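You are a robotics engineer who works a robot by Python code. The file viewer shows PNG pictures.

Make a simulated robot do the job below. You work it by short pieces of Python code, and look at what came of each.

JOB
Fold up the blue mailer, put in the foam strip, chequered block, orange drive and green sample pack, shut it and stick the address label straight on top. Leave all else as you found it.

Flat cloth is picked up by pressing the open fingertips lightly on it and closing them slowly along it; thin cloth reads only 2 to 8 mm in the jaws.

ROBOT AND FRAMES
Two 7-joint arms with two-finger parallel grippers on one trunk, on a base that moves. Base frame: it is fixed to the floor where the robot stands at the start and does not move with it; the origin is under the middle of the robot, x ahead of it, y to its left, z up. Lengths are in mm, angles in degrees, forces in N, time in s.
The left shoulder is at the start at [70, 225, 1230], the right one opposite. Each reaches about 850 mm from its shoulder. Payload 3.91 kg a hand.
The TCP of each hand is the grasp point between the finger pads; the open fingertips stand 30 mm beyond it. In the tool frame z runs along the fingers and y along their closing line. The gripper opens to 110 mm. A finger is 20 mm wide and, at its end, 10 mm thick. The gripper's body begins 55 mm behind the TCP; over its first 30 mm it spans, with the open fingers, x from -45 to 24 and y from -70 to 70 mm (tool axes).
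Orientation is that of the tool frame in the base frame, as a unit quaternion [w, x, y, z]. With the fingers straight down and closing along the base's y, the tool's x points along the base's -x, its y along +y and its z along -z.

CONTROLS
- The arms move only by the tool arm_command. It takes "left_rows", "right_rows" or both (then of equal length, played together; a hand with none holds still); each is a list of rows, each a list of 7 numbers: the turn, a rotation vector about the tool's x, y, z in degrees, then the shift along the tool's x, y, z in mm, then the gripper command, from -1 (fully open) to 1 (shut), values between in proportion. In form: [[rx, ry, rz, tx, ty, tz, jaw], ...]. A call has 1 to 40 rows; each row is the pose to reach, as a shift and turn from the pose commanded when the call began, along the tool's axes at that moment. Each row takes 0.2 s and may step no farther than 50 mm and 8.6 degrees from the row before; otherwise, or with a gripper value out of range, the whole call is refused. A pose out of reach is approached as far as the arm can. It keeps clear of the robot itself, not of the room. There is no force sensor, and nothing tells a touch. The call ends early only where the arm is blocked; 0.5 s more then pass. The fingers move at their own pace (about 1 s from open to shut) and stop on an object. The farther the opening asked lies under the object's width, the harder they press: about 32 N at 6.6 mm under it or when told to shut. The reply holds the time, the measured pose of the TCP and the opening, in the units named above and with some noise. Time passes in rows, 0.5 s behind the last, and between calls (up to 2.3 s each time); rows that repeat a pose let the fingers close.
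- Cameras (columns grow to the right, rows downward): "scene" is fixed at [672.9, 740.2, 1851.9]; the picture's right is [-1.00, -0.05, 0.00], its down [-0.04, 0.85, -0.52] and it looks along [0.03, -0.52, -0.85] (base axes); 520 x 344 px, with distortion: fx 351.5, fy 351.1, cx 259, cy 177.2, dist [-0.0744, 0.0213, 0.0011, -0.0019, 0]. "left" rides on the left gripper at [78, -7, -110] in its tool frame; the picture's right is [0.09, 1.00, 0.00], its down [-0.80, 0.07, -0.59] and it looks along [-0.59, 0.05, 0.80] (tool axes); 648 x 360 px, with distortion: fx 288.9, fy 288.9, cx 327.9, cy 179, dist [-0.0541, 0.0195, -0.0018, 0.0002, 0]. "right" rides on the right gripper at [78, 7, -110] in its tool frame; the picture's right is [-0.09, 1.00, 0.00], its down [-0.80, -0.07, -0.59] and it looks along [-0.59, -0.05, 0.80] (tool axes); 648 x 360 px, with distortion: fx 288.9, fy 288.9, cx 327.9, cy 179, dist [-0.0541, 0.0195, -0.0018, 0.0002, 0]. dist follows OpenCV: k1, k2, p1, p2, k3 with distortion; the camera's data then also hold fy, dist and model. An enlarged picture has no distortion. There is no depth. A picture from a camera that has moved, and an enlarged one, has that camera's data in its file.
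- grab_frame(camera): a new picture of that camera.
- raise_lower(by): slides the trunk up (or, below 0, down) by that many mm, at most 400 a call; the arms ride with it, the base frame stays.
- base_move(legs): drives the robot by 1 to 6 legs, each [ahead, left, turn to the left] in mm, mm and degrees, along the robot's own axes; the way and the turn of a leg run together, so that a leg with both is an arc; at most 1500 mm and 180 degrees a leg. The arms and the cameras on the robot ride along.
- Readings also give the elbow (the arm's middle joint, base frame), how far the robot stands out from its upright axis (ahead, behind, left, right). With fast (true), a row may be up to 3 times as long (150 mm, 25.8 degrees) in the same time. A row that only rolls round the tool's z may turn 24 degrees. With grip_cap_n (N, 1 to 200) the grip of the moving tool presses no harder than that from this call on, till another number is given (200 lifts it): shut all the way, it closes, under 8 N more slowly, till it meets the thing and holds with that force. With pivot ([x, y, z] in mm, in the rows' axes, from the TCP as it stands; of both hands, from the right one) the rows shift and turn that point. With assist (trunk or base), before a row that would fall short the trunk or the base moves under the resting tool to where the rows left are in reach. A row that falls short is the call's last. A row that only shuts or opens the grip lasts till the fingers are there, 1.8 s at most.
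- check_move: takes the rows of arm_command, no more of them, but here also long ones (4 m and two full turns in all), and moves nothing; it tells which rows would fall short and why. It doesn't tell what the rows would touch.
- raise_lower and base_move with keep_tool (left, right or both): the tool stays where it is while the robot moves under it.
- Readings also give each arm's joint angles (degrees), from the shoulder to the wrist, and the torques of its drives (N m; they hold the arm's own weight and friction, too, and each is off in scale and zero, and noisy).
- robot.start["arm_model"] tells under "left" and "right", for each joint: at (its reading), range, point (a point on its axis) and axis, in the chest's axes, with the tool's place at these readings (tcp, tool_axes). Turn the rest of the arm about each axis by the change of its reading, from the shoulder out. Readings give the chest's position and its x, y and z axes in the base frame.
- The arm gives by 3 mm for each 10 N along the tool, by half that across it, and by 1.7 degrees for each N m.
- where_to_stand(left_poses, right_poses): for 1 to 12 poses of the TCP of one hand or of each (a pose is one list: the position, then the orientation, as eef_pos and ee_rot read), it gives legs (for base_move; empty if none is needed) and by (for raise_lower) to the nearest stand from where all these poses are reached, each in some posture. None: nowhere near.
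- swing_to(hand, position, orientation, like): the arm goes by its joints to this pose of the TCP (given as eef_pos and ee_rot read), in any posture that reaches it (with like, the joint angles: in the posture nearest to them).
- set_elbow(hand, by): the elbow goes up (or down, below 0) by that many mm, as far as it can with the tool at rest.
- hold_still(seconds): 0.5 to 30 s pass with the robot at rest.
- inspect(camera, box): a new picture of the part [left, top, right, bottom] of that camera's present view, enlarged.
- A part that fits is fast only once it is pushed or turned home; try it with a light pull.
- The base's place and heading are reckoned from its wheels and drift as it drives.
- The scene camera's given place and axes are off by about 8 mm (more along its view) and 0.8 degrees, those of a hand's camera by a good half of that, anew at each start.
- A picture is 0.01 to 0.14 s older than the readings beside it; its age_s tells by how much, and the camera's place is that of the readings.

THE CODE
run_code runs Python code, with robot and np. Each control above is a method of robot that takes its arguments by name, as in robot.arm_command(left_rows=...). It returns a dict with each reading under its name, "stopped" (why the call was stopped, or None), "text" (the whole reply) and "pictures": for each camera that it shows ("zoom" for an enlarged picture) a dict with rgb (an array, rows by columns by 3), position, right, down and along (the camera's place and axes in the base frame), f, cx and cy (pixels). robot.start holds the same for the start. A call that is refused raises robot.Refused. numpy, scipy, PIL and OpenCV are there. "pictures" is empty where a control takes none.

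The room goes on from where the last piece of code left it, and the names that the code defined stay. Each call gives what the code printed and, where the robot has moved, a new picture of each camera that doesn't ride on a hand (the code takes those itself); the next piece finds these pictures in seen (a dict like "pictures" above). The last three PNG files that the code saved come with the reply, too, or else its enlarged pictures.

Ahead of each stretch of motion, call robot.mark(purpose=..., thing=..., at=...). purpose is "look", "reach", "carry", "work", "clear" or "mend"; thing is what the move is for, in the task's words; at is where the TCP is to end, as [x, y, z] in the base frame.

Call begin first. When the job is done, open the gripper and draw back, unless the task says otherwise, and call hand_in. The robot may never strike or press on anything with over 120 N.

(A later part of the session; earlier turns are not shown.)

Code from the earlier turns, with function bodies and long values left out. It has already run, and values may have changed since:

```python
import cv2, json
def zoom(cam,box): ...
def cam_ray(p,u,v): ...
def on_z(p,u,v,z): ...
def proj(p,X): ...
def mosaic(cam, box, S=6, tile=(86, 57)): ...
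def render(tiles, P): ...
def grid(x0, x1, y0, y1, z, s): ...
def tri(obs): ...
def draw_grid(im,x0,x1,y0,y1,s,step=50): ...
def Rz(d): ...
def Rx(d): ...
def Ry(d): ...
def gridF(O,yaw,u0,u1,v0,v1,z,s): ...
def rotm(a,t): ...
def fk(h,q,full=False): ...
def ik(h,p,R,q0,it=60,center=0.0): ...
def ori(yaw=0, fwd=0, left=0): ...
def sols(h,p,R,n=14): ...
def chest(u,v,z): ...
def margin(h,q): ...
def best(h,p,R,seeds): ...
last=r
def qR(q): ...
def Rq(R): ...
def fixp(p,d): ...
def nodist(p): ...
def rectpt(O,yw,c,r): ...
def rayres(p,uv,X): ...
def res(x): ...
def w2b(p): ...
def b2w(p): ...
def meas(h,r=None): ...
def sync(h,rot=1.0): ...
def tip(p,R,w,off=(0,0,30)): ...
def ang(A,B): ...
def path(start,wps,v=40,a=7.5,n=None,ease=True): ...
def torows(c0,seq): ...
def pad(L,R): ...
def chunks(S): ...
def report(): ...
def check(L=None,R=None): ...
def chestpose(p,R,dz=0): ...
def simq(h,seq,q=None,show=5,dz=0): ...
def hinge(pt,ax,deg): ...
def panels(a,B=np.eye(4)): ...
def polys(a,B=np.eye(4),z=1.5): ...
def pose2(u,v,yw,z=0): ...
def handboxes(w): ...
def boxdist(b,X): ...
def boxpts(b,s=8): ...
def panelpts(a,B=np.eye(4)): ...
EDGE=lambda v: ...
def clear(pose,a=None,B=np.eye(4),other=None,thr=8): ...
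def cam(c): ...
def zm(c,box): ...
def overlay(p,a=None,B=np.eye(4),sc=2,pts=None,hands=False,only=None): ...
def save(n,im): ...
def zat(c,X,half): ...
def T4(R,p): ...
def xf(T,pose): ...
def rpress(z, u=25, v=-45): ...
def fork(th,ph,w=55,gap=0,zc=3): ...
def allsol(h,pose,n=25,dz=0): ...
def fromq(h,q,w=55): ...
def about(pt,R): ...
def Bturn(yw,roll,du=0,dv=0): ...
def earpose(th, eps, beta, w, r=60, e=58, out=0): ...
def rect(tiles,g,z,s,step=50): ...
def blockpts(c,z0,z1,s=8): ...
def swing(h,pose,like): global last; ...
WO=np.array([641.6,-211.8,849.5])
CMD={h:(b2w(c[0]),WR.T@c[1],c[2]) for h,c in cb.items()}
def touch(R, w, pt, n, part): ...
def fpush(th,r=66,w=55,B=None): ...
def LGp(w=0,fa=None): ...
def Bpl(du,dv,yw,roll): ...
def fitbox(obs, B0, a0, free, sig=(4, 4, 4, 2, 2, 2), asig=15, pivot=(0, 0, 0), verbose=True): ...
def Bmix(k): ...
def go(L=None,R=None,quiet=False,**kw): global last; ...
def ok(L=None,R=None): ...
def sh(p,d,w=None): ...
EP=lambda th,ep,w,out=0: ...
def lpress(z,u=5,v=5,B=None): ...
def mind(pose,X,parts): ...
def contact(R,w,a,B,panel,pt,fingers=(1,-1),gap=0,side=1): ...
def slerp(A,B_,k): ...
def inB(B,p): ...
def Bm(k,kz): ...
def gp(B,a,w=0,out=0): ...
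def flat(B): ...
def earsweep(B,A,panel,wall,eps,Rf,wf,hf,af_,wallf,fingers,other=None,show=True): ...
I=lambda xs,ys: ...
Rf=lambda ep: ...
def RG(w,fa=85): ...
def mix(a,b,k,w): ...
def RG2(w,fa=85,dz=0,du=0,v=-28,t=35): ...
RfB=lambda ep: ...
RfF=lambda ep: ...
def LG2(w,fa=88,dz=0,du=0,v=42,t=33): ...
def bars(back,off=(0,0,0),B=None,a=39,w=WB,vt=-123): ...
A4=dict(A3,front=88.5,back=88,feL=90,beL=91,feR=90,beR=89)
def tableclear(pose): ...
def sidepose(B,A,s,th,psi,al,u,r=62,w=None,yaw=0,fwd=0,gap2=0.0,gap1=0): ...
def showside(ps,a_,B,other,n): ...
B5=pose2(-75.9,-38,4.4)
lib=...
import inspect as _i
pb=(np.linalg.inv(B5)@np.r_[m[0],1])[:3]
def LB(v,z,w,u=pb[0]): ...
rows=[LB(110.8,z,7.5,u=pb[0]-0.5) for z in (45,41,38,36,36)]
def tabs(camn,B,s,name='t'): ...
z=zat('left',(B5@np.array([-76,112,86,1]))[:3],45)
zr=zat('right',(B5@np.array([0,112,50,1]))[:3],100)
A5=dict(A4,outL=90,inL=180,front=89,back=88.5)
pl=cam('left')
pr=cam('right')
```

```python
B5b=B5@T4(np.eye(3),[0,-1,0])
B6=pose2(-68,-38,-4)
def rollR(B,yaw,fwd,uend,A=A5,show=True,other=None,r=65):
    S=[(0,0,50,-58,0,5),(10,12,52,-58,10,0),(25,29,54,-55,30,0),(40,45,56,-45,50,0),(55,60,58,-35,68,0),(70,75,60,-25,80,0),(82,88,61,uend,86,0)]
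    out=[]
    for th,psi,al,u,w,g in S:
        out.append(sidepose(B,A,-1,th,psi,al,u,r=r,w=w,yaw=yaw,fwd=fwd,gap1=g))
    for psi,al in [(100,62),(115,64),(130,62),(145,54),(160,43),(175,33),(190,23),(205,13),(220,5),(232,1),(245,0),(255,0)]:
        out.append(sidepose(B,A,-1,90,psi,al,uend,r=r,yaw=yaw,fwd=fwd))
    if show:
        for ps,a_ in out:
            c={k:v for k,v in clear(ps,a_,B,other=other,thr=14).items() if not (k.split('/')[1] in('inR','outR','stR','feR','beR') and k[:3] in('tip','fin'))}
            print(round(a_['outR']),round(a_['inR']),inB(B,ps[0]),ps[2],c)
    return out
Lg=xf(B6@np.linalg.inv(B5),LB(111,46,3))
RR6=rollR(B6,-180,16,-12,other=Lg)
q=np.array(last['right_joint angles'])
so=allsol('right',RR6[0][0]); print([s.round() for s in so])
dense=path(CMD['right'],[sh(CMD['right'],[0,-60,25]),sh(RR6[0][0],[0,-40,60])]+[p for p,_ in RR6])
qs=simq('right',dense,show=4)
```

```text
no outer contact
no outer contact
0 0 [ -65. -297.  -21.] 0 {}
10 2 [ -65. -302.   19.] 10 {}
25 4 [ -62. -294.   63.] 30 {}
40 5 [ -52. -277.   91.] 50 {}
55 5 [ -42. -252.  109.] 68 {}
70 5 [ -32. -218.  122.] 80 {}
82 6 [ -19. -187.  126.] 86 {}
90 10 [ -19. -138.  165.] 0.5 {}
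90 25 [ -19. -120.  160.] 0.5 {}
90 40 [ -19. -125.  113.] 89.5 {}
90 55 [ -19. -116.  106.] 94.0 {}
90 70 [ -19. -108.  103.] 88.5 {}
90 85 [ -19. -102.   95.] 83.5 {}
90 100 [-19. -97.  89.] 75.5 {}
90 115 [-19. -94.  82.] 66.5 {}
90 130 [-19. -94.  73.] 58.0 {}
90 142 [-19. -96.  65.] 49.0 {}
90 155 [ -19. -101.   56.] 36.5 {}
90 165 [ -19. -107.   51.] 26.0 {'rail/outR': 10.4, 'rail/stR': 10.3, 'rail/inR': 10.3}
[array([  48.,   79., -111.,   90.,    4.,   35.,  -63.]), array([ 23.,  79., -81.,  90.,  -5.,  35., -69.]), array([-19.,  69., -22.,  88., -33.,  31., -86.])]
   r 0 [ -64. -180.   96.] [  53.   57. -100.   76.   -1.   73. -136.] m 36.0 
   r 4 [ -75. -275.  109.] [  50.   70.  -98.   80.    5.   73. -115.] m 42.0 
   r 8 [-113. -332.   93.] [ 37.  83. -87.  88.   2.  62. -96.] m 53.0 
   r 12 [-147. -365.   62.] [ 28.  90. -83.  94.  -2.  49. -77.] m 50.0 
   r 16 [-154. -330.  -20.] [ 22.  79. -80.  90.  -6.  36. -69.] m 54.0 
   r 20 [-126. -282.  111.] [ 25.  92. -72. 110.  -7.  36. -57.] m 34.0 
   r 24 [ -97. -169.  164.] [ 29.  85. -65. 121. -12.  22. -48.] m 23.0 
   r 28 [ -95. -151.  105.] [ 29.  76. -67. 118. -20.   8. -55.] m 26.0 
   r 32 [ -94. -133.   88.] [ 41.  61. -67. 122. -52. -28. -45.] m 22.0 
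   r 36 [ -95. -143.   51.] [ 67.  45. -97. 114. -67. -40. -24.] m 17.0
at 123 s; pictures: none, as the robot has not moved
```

```python
def rollR(B,yaw,fwd,uend,A=A5,show=True,other=None,r=65):
    S=[(0,0,50,-58,0,5),(10,12,52,-58,10,0),(25,29,54,-55,30,0),(40,45,56,-45,50,0),(55,60,58,-35,68,0),(70,75,60,-25,80,0),(82,88,61,uend,86,0),(90,100,62,uend,89,0),(90,115,64,uend,86,0)]
    out=[]
    for th,psi,al,u,w,g in S:
        out.append(sidepose(B,A,-1,th,psi,al,u,r=r,w=w,yaw=yaw,fwd=fwd,gap1=g))
    for psi,al in [(130,62),(145,54),(160,43),(175,33),(190,23),(205,13),(220,5),(232,1),(245,0),(253,0)]:
        out.append(sidepose(B,A,-1,90,psi,al,uend,r=r,yaw=yaw,fwd=fwd))
    if show:
        for ps,a_ in out:
            c={k:v for k,v in clear(ps,a_,B,other=other,thr=20).items() if not (k.split('/')[1] in('inR','outR','stR','feR','beR') and k[:3] in('tip','fin'))}
            print(round(a_['outR']),round(a_['inR']),inB(B,ps[0]),ps[2],c)
    return out
RR6=rollR(B6,-180,16,-12,other=Lg)
S0=RR6[0][0]
hov=sh(S0,[0,-38,62])
Rrows=path(CMD['right'],[sh(CMD['right'],[0,-8,22]),sh(CMD['right'],[-4,-65,32]),hov],v=35,a=8)
L0=LB(111.2,44,3)
Lrows=[LB(111.2,44,3)]*4+path(L0,[xf(B6@np.linalg.inv(B5),L0)],v=8,a=2)
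print(len(Rrows),len(Lrows))
Lr,Rr=pad(Lrows,Rrows)
for i,(l,r) in enumerate(zip(Lr,Rr)):
    Bi=T4(l[1],l[0])@np.linalg.inv(T4(L0[1],L0[0]))@B5
    print(i,r[0].round(0),round(r[2]),clear(r,A5,Bi,other=l,thr=14))
print(ok(Lr,Rr)); simq('left',Lr,show=20);
```

```text
0 0 [ -65. -297.  -21.] 0 {'tip+1/table': 16.5, 'tip-1/table': 14.3}
10 2 [ -65. -302.   19.] 10 {'tip+1/table': 15.3, 'tip-1/table': 16.4}
25 4 [ -62. -294.   63.] 30 {}
40 5 [ -52. -277.   91.] 50 {}
55 5 [ -42. -252.  109.] 68 {}
70 5 [ -32. -218.  122.] 80 {}
82 6 [ -19. -187.  126.] 86 {}
90 10 [ -19. -159.  126.] 89 {}
90 25 [ -19. -139.  121.] 86 {}
90 40 [ -19. -125.  113.] 89.5 {}
90 55 [ -19. -116.  106.] 94.0 {}
90 70 [ -19. -108.  103.] 88.5 {}
90 85 [ -19. -102.   95.] 83.5 {}
90 100 [-19. -97.  89.] 75.5 {}
90 115 [-19. -94.  82.] 66.5 {}
90 130 [-19. -94.  73.] 58.0 {}
90 142 [-19. -96.  65.] 49.0 {}
90 155 [ -19. -101.   56.] 36.5 {'rail/outR': 15.6, 'rail/stR': 15.5, 'rail/inR': 15.5}
90 163 [ -19. -106.   52.] 28.0 {'tip+1/base': 17.3, 'tip-1/base': 17.3, 'aux/front': 18.9, 'rail/feR': 15.7, 'rail/outR': 11.2, 'aux/outR': 17.5, 'rail/stR': 11.2, 'aux/stR': 18.6, 'rail/inR': 11.2, 'aux/inR': 18.6}
16 10
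0 [ -64. -165.  105.] 76 {'tip-1/feR': 11.6, 'tip+1/beR': 11.2}
1 [ -65. -195.  116.] 76 {}
2 [ -68. -227.  119.] 75 {}
3 [ -72. -246.  119.] 69 {}
4 [ -76. -264.  118.] 63 {}
5 [ -80. -281.  117.] 57 {}
6 [ -85. -297.  115.] 51 {}
7 [ -91. -311.  112.] 45 {}
8 [ -98. -325.  107.] 39 {}
9 [-105. -336.  102.] 33 {}
10 [-112. -346.   95.] 27 {}
11 [-120. -355.   86.] 21 {}
12 [-129. -361.   76.] 15 {}
13 [-139. -365.   63.] 9 {}
14 [-149. -368.   49.] 3 {}
15 [-154. -368.   41.] 0 {}
16 rows: every row is in reach
True
   l 0 [-98.  72.  44.] [ 59.  29. -90. 106. -79. -46. 168.] m 4.0 
   l 15 [-74.  74.  44.] [ 58.  31. -86. 104. -74. -44. 151.] m 10.0
at 123 s; pictures: scene
```

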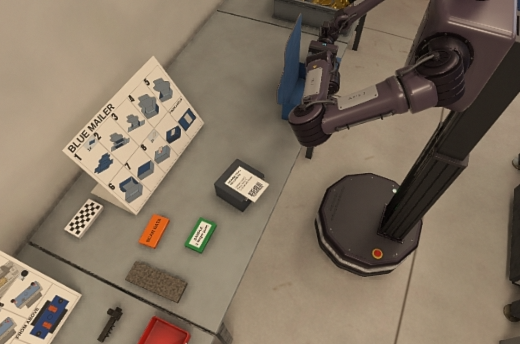

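```python
robot.mark(purpose='reach',thing='blue mailer: right side wall',at=w2b(hov[0]).tolist())
go(Lr,Rr)
pr=cam('right'); pl=cam('left')
save('r',overlay(pr,A5,B6)); save('l',overlay(pl,A5,B6))
zs=zat('scene',np.array([-76,-120,40.]),220); save('s',overlay(zs,A5,B6))
```

```text
left p [-74.3  73.4  41.6] err [-0.6 -0.5 -2.4] rot [-0.1  0.  -0.1] w 9.1 q [ 64.  31. -95. 105. -69. -41. 154.]
right p [-153.2 -366.5   41.6] err [0.8 1.3 0.2] rot [-0.   0.1  0.3] w 0.0 q [ 20.  90. -75.  96.  -8.  40. -67.]
t 127.5 chest [-486.4    8.2  477.9]
at 128 s; pictures: scene, r.png, l.png, s.png
```

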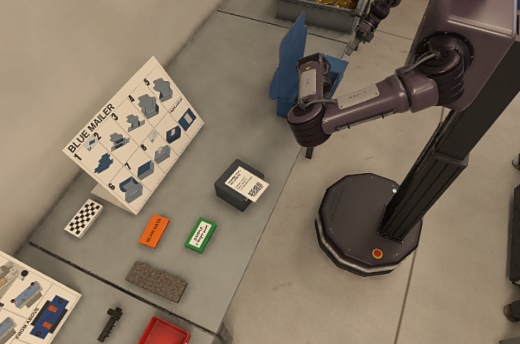

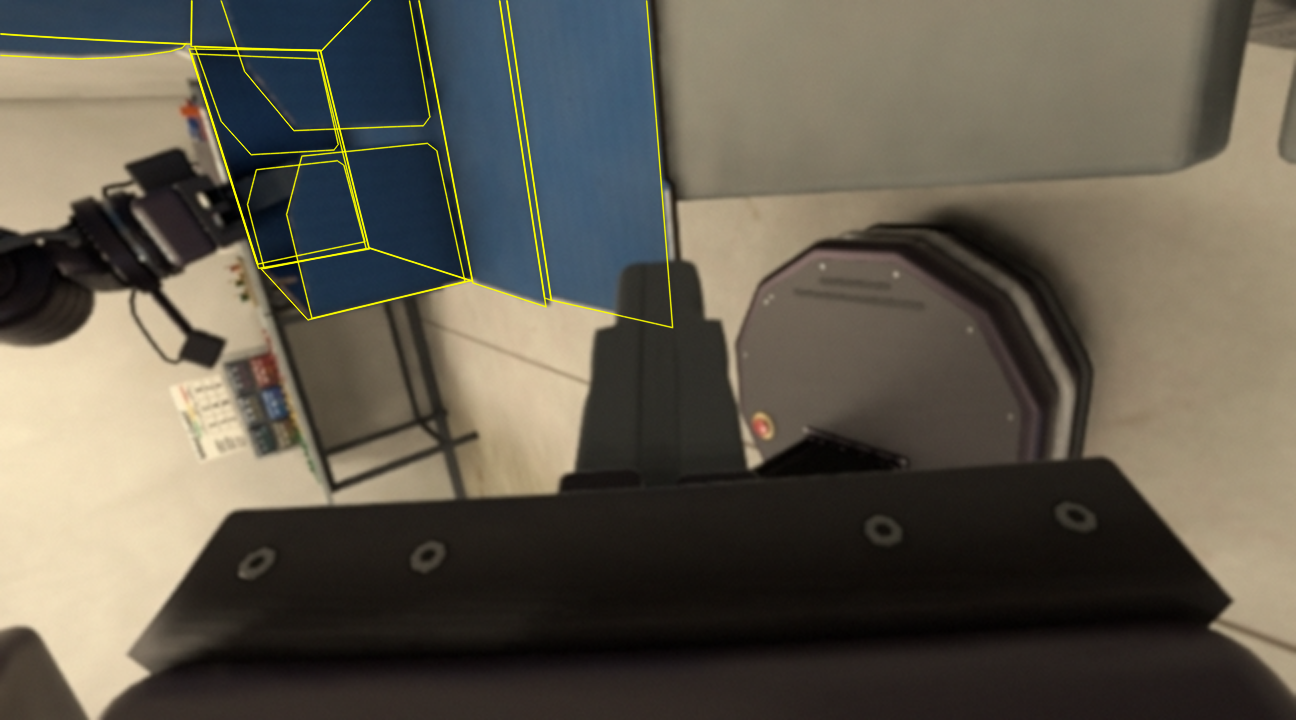

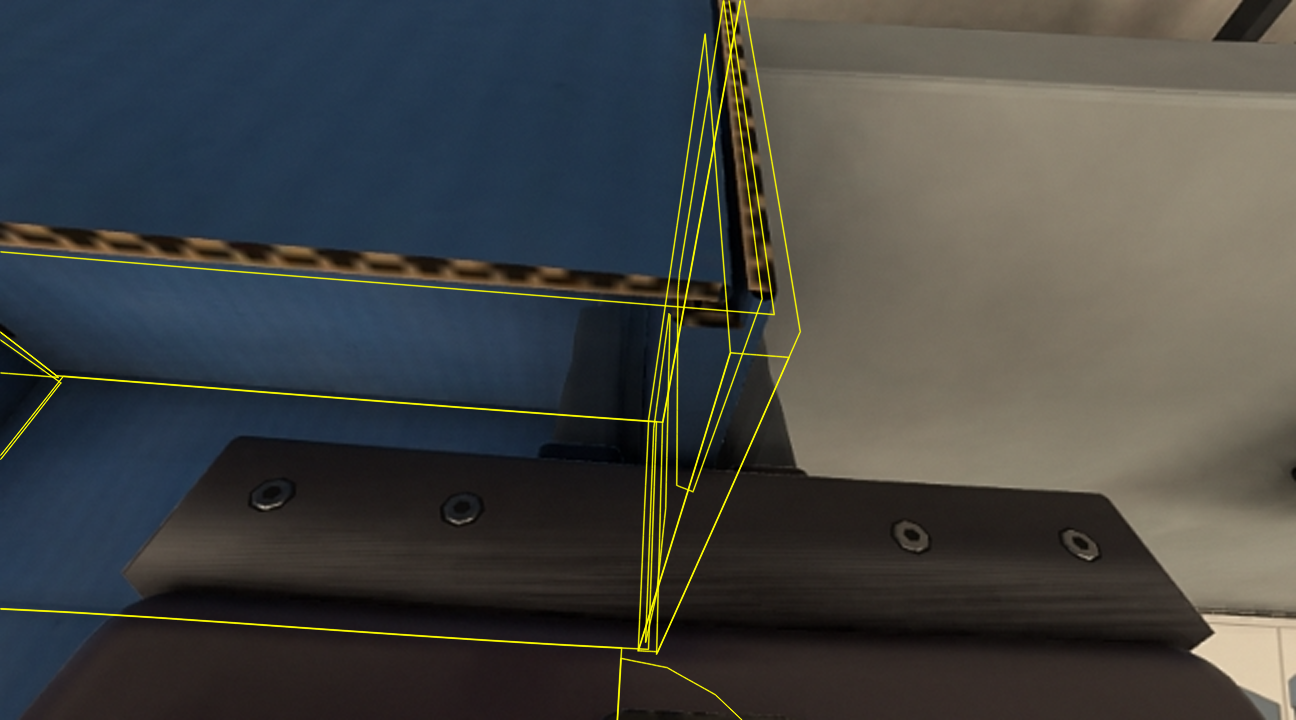

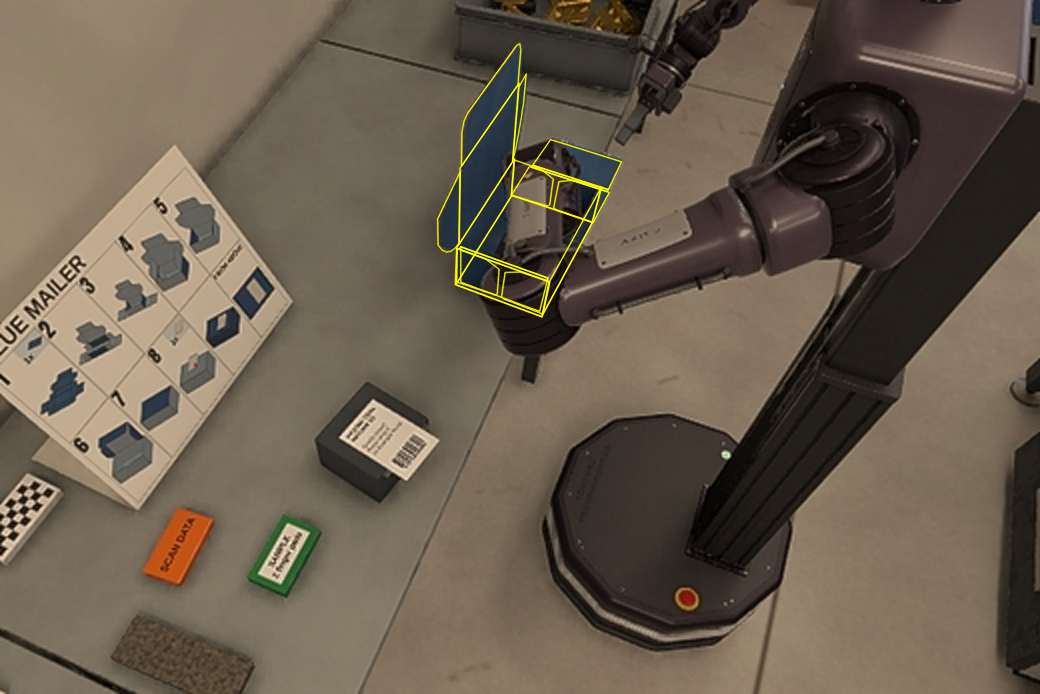

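```python
for px in [(700,198),(1100,178)]:
    print(b2w(on_z(pr,(np.array(px)+0.5)/2-0.5,WO[2])).round(1))
appr=path(CMD['right'],[sh(S0,[0,-22,12]),S0],v=25,a=7.5)
for r in appr: print(r[0].round(0),clear(r,A5,B6,thr=12))
ph1=[p for p,_ in RR6[1:8]]
lift=path(S0,ph1,v=24,a=7.5)
print(len(lift),[round(p[2]) for p in lift])
print(ok(None,appr+lift))
```

```text
Traceback (most recent call last):
  File "code84", line 2, in <module>
    print(b2w(on_z(pr,(np.array(px)+0.5)/2-0.5,WO[2])).round(1))
              ~~~~^^^^^^^^^^^^^^^^^^^^^^^^^^^^^^^^^^^
TypeError: on_z() missing 1 required positional argument: 'z'
at 128 s; pictures: none, as the robot has not moved
```

```python
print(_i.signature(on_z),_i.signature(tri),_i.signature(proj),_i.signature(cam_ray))
def onz2(p,px,z=0,sc=2):
    a=(np.array(px,float)+0.5)/sc-0.5
    return b2w(on_z(p,a[0],a[1],WO[2]+z))
for px in [(700,198),(1100,178)]: print(onz2(pr,px).round(1))
appr=path(CMD['right'],[sh(S0,[0,-22,12]),S0],v=25,a=7.5)
for r in appr: print(r[0].round(0),clear(r,A5,B6,thr=14))
ph1=[p for p,_ in RR6[1:8]]
lift=path(S0,ph1,v=24,a=7.5)
print(len(lift),[round(p[2]) for p in lift])
print(ok(None,appr+lift))
```

```text
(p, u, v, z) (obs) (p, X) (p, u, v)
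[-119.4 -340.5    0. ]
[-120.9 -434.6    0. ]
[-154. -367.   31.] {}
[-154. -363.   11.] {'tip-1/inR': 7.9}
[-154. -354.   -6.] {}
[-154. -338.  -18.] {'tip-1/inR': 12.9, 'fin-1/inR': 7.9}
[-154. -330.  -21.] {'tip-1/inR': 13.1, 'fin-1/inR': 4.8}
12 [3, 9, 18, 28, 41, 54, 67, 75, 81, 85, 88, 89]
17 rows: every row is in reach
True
at 128 s; pictures: scene
```

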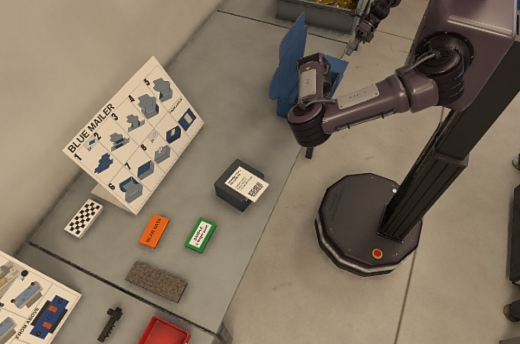

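```python
appr=path(CMD['right'],[sh(S0,[0,-36,12]),S0],v=25,a=7.5)
print([min(clear(r,A5,B6,thr=30).values()) for r in appr])
robot.mark(purpose='work',thing='blue mailer: right side wall up',at=w2b(ph1[-1][0]).tolist())
lift=path(S0,ph1,v=22,a=7.5)
go(None,appr+lift)
aN=dict(A5,outR=90,inR=10)
pr=cam('right'); save('r',overlay(pr,aN,B6))
zs=zat('scene',np.array([-76,-120,90.]),160); save('s',overlay(zs,aN,B6))
```

```text
[15.9, 13.9, 14.3, 10.7, 4.8]
left p [-74.5  73.4  41.7] err [-0.8 -0.5 -2.3] rot [-0.1  0.3  0.2] w 9.1 q [ 64.  31. -95. 105. -70. -41. 154.]
right p [ -97.4 -196.2  125.8] err [ 1.1 -0.7  0.2] rot [-0.  -0.1  0.4] w 88.8 q [ 24.  83. -66. 114. -11.  26. -54.]
t 131.6 chest [-486.     8.7  477.9]
at 132 s; pictures: scene, r.png, s.png
```

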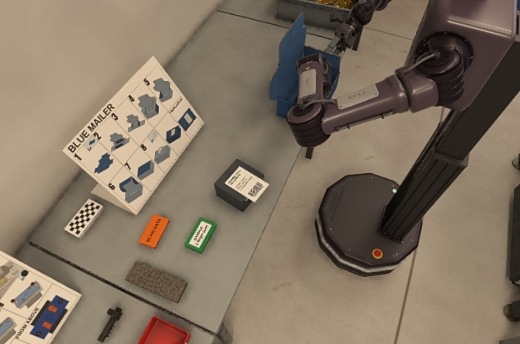

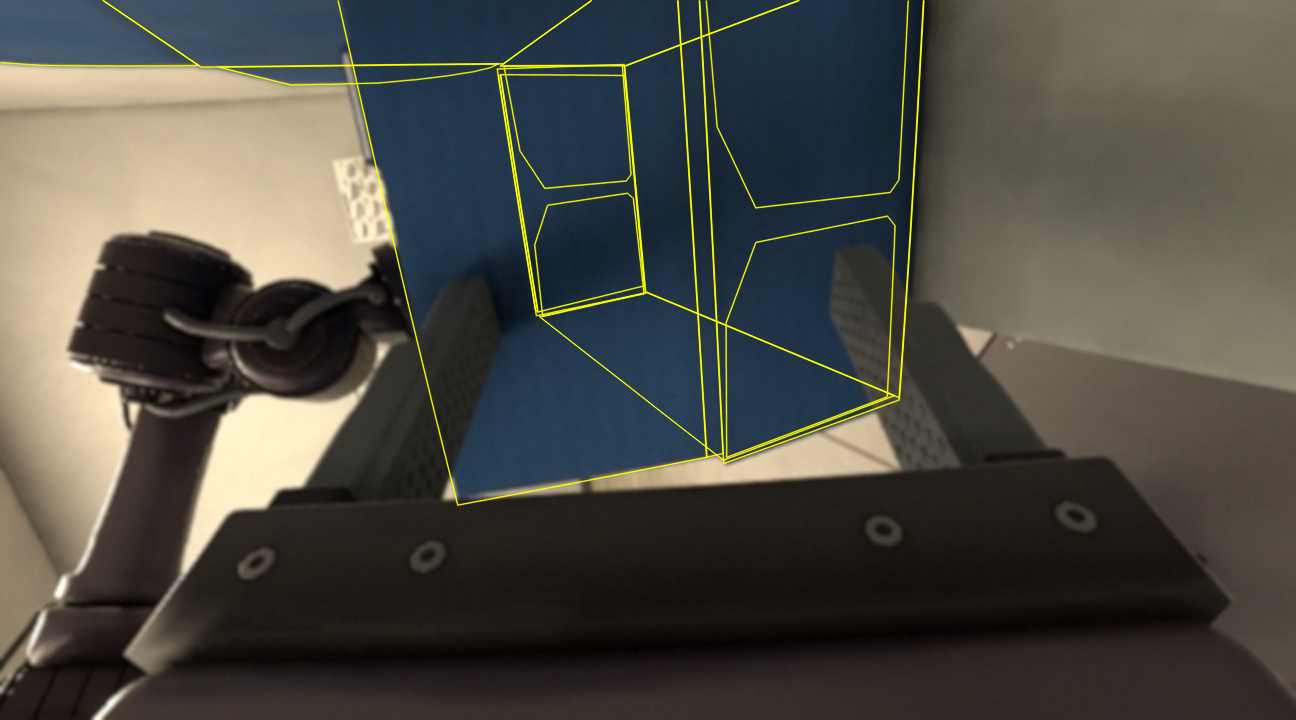

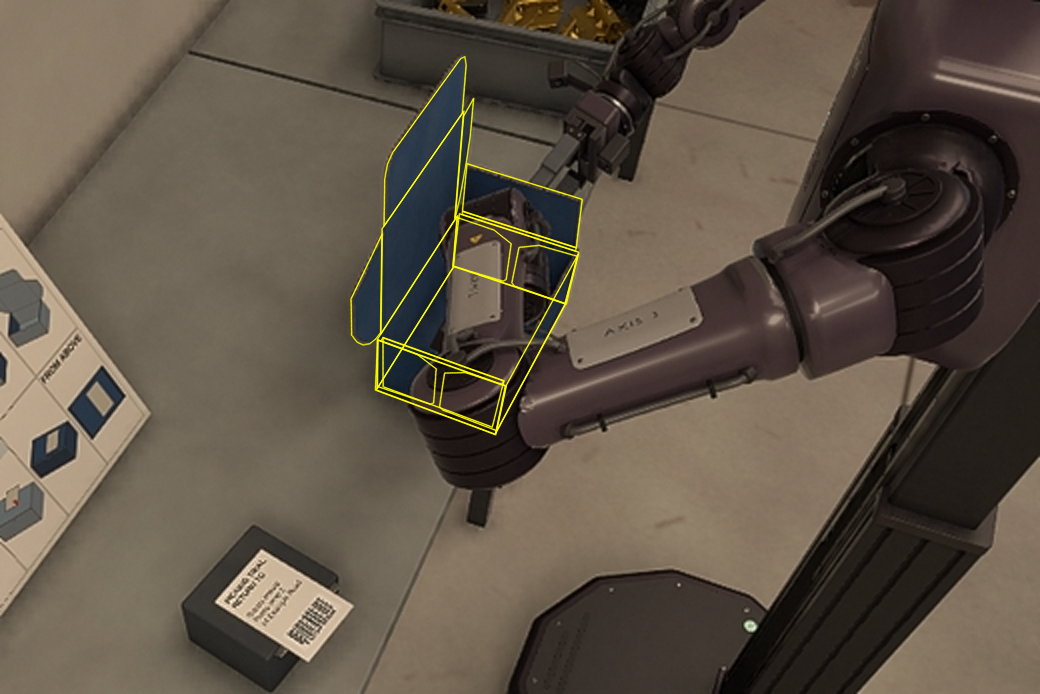

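```python
ph2=[p for p,a_ in RR6 if 100<a_['outR']+a_['inR']<=205]
rows=path(CMD['right'],ph2,v=12,a=6.5)
ws=[p[2] for p in rows]; 
# lead the opening by one row, and avoid steps under 3 mm
w2=[]; cur=CMD['right'][2]
for i in range(len(rows)):
    t_=ws[min(i+1,len(ws)-1)]
    if abs(t_-cur)>=3: cur=t_
    w2.append(cur)
rows=[(p[0],p[1],w) for p,w in zip(rows,w2)]
print(len(rows),np.round(w2))
if ok(None,rows):
    robot.mark(purpose='work',thing='blue mailer: right inner wall',at=w2b(rows[-1][0]).tolist())
    go(None,rows)
aN=dict(A5,outR=90,inR=115)
pr=cam('right'); save('r',overlay(pr,aN,B6))
zs=zat('scene',np.array([-76,-120,90.]),160); save('s',overlay(zs,aN,B6))
```

```text
12 [89. 89. 89. 94. 91. 87. 84. 80. 75. 69. 69. 69.]
12 rows: every row is in reach
left p [-74.1  76.4  42.2] err [-0.4  2.5 -1.8] rot [0.1 0.1 0.1] w 9.1 q [ 64.  31. -95. 105. -70. -41. 155.]
right p [ -93.3 -129.7   82.7] err [0.6 0.5 1.1] rot [-0.3  0.2  0.3] w 70.4 q [ 45.  54. -70. 120. -63. -37. -38.]
t 134.5 chest [-485.2    9.4  476.8]
at 134 s; pictures: scene, r.png, s.png
```

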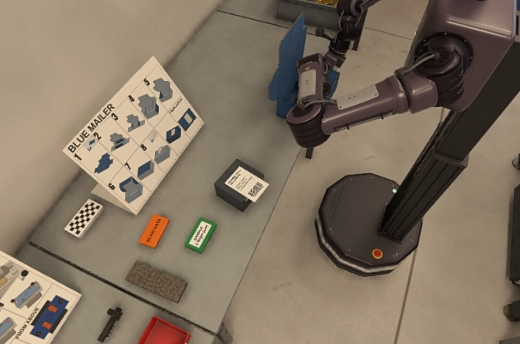

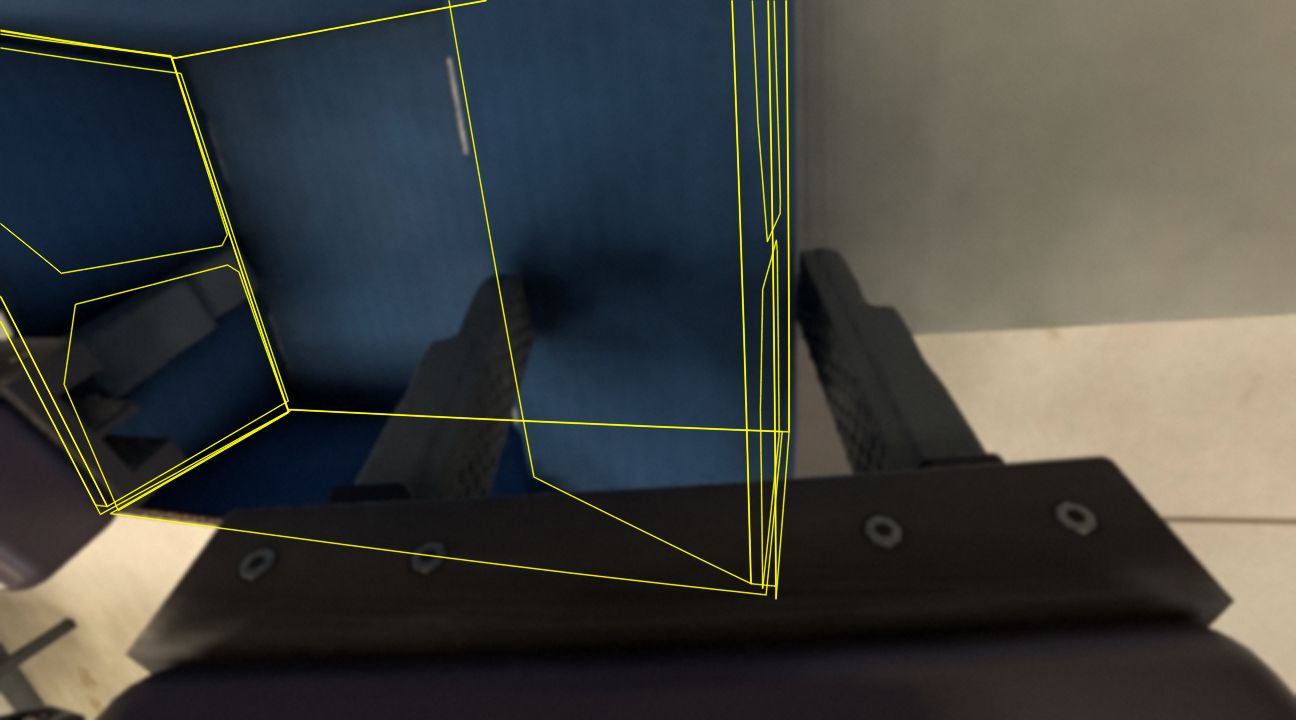

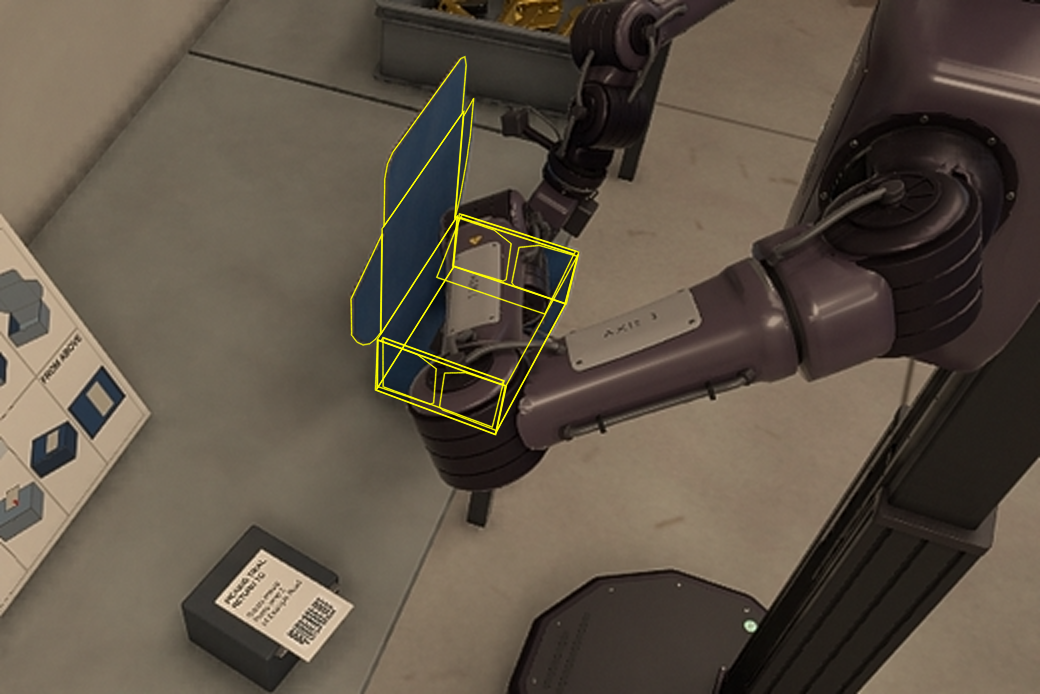

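```python
zr=zat('right',(B6@np.array([0,108,4,1]))[:3],70); save('t',cv2.resize(zr['rgb'],None,fx=2,fy=2))
ph3=[p for p,a_ in RR6 if 205<a_['outR']+a_['inR']]
rows=path(CMD['right'],ph3,v=9,a=5,ease=False)
ws=[p[2] for p in rows]; rows=[(p[0],p[1],ws[min(i+1,len(ws)-1)]) for i,p in enumerate(rows)]
Rr_=ph3[-1][1]
def RBx(v,z,w,u=-19,B=None): return (((B6 if B is None else B)@np.array([u,v,z,1]))[:3],Rr_,w)
rows+=[RBx(-108.5,51.5,19),RBx(-111,52.5,10),RBx(-113.5,53.5,3),RBx(-115.5,54,3),RBx(-115.5,54,3)]
for r in rows: print(inB(B6,r[0]),round(r[2]))
if ok(None,rows):
    robot.mark(purpose='work',thing='blue mailer: right inner wall',at=w2b(rows[-1][0]).tolist())
    go(None,rows)
A6=dict(A5,outR=90,inR=180)
pr=cam('right'); save('r',overlay(pr,A6,B6))
zs=zat('scene',np.array([-76,-130,50.]),110); save('s',cv2.resize(zs['rgb'],None,fx=2,fy=2))
```

```text
[-19. -94.  78.] 56
[-19. -94.  72.] 48
[-19. -96.  64.] 39
[ -19. -100.   58.] 28
[ -19. -106.   52.] 28
[ -19. -108.   52.] 19
[ -19. -111.   52.] 10
[ -19. -113.   54.] 3
[ -19. -116.   54.] 3
[ -19. -116.   54.] 3
10 rows: every row is in reach
left p [-73.5  74.2  40.7] err [ 0.2  0.3 -3.3] rot [0.  0.1 0.2] w 9.1 q [ 64.  31. -95. 104. -70. -41. 154.]
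right p [ -94.5 -150.5   55.2] err [0.5 1.3 1.2] rot [ 1.  -0.1  0.1] w 18.1 q [ 52.  48. -81. 115. -71. -44. -31.]
t 136.9 chest [-485.3    9.7  477.3]
at 137 s; pictures: scene, t.png, r.png, s.png
```

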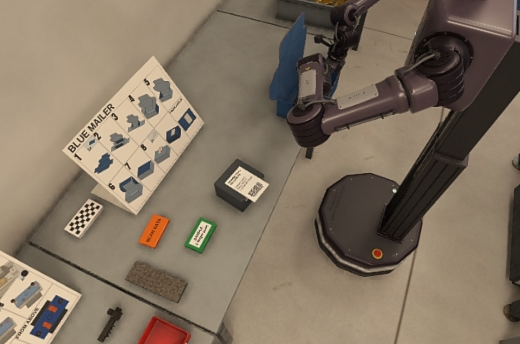

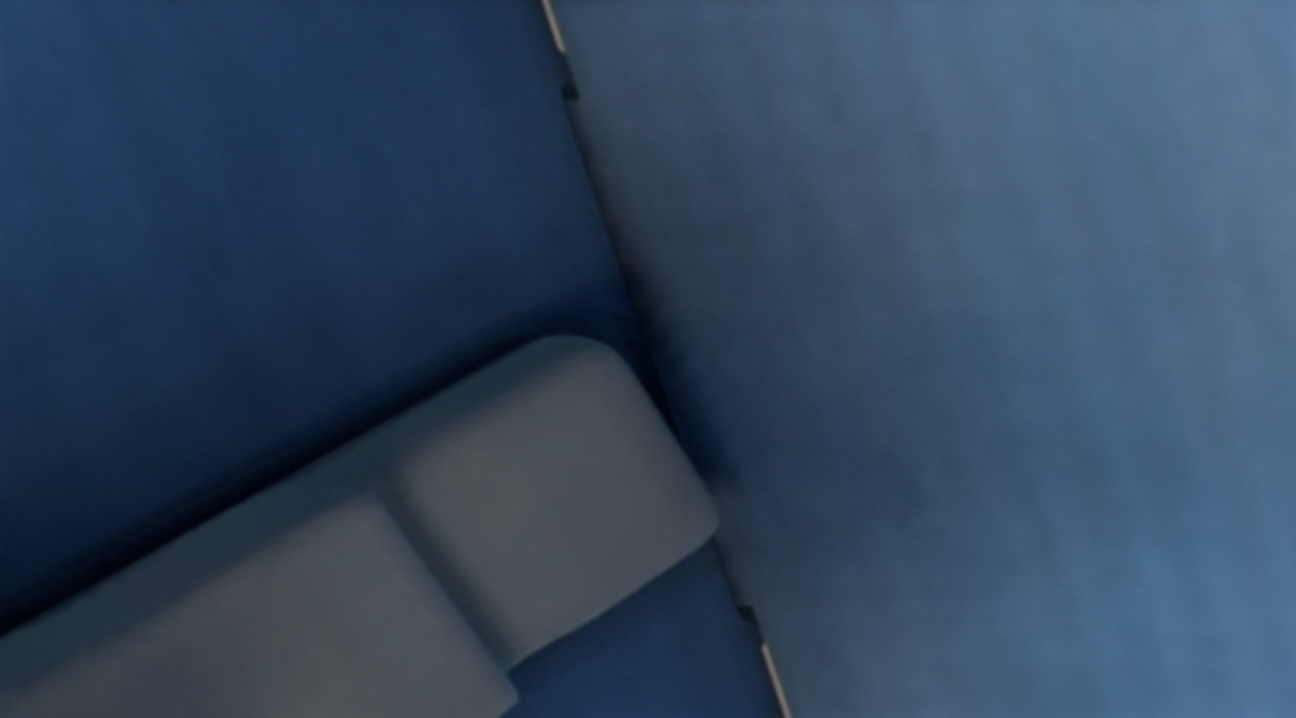

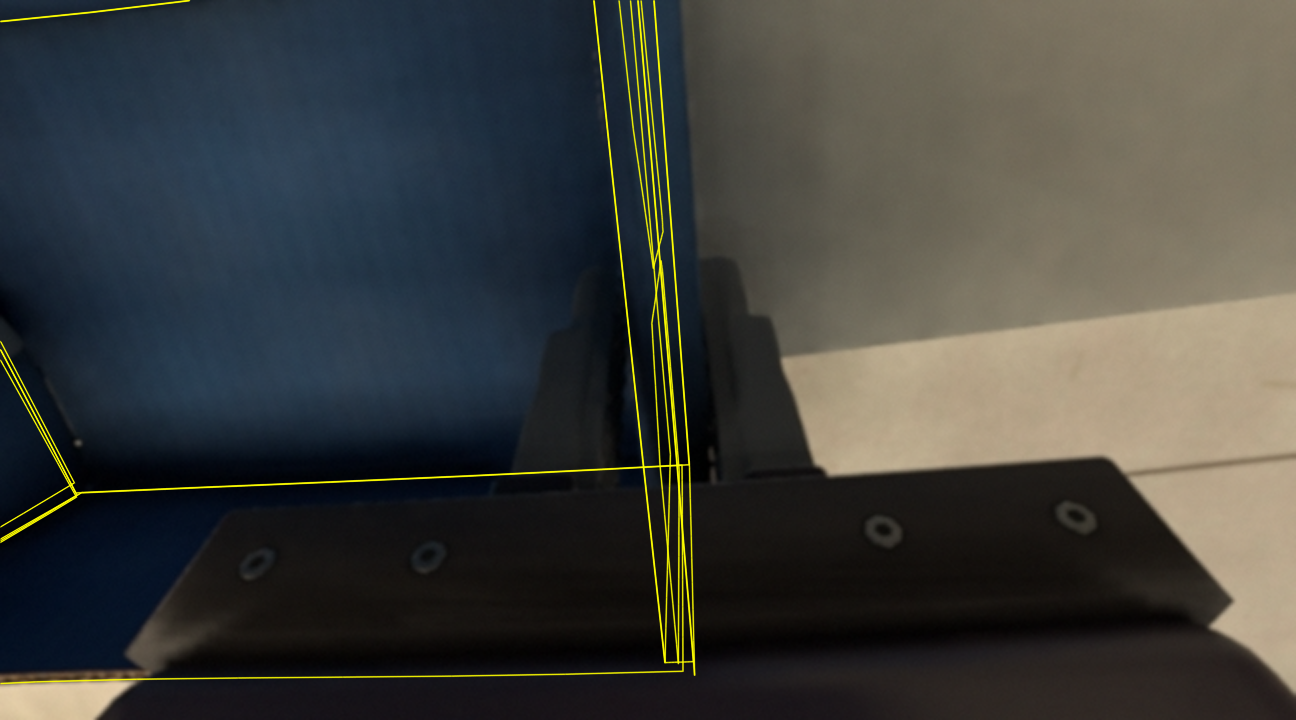

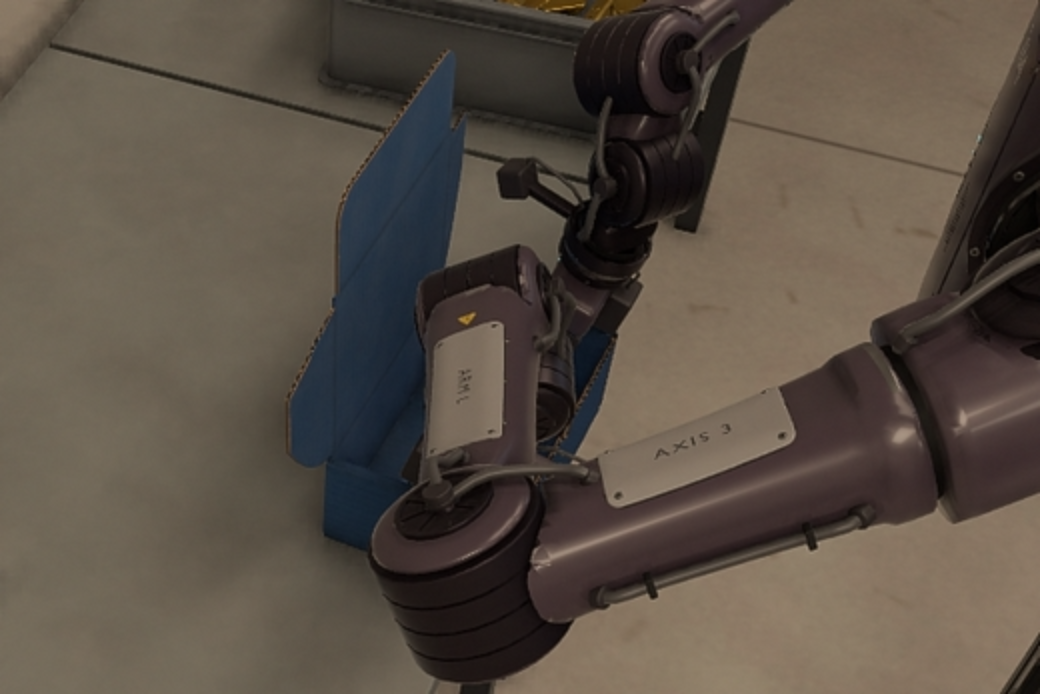

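```python
rows=[RBx(-118,56,3),RBx(-120.5,58,3),RBx(-121.5,58.5,3)]
robot.mark(purpose='work',thing='blue mailer: right inner wall out against the ears',at=w2b(rows[-1][0]).tolist())
go(None,rows)
pr=cam('right'); save('r',overlay(pr,A6,B6))
```

```text
left p [-73.2  73.3  42.6] err [ 0.5 -0.5 -1.4] rot [-0.1  0.2  0.2] w 9.1 q [ 64.  31. -95. 104. -70. -41. 154.]
right p [ -94.5 -155.    57.7] err [ 0.9  2.9 -0.8] rot [-0.2  0.4  0.2] w 9.4 q [ 53.  48. -81. 115. -73. -44. -30.]
t 138.1 chest [-485.1    9.2  477.6]
at 138 s; pictures: scene, r.png
```

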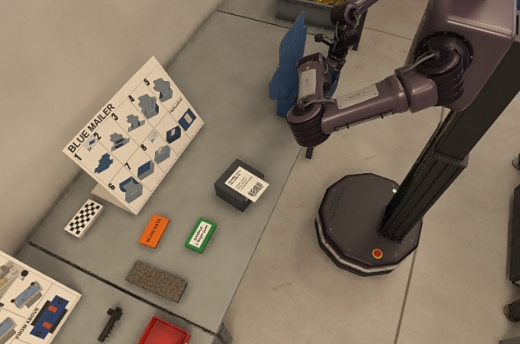

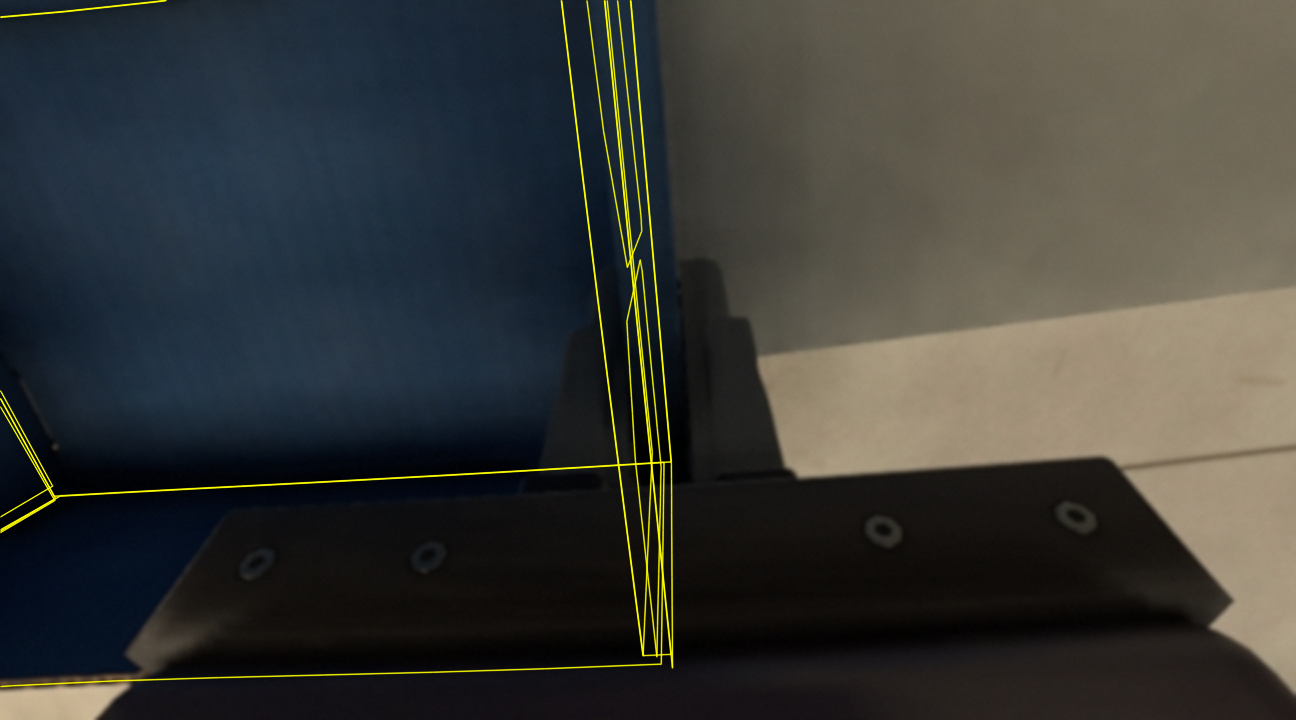

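```python
rows=[RBx(-118.6,z,7.3) for z in (57,55,51,46,41,37,34,31.5,31.5)]
robot.mark(purpose='work',thing='blue mailer: press right wall top down',at=w2b(rows[-1][0]).tolist())
go(None,rows)
B6=B6@T4(np.eye(3),[0,-3.5,0])
pr=cam('right'); save('r',overlay(pr,A6,B6))
zs=zat('scene',(B6@np.array([0,-110,30,1.]))[:3],90); save('s',cv2.resize(zs['rgb'],None,fx=2,fy=2))
```

```text
left p [-75.   74.1  41.8] err [-1.3  0.2 -2.2] rot [ 0.  -0.1  0.2] w 9.1 q [ 64.  31. -95. 104. -70. -41. 154.]
right p [ -93.9 -154.3   40. ] err [1.4 0.6 8.5] rot [-0.3  0.4  0.2] w 9.2 q [ 51.  47. -82. 112. -69. -45. -34.]
t 140.0 chest [-488.6   10.   478.2]
at 140 s; pictures: scene, r.png, s.png
```

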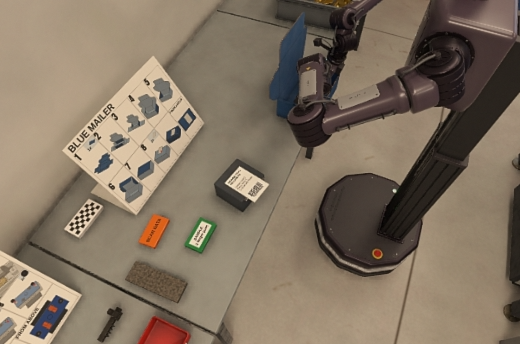

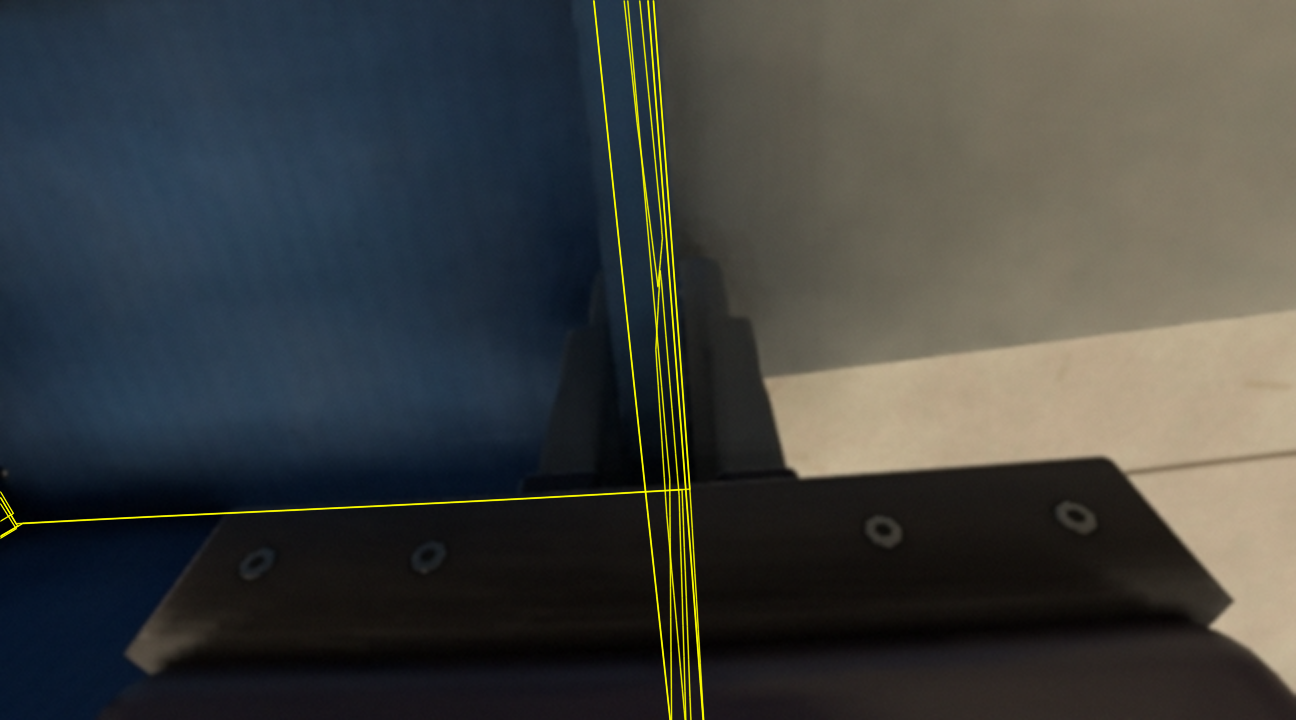

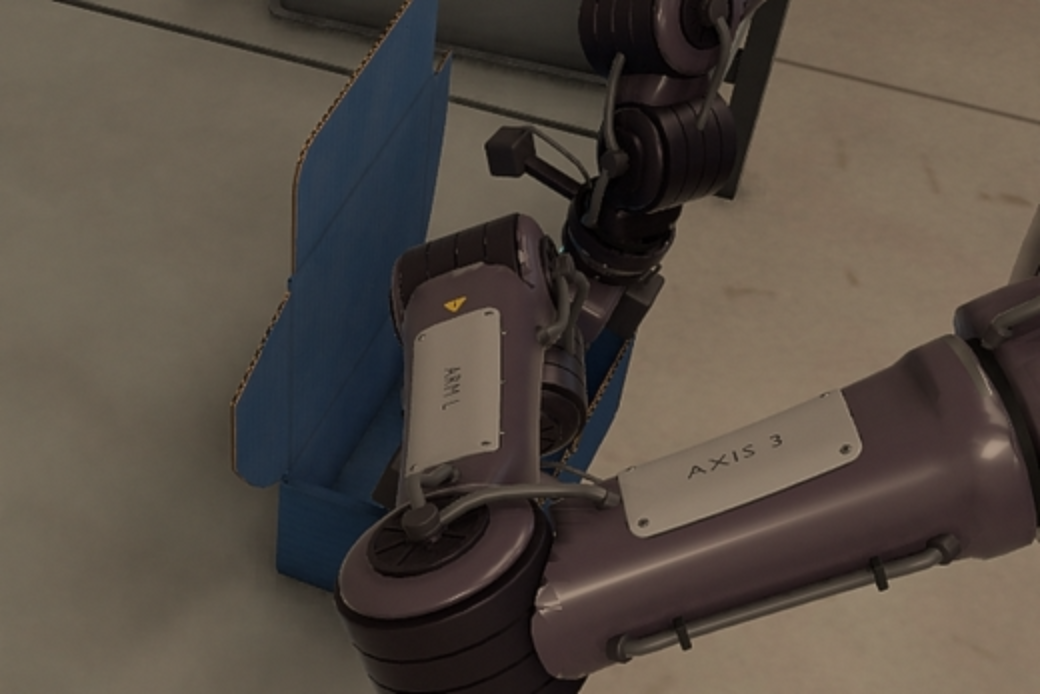

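```python
ITz={}
for nm,X,h in [('foam',(103,793,10),110),('drive',(190,660,10),75),('pack',(51,617,10),75),('block',(420,712,10),85)]:
    ITz[nm]=zat('scene',np.array(X,float),h); print(nm,ITz[nm]['rgb'].shape,ITz[nm]['f'])
save('a',np.hstack([cv2.resize(ITz[k]['rgb'],None,fx=1.5,fy=1.5) for k in('foam','block')]))
save('b',np.hstack([cv2.resize(ITz[k]['rgb'],None,fx=1.5,fy=1.5) for k in('drive','pack')]))
```

```text
foam (347, 520, 3) 801.5
drive (347, 520, 3) 1189.3
pack (347, 520, 3) 1202.3
block (347, 520, 3) 1020.6
at 140 s; pictures: a.png, b.png
```

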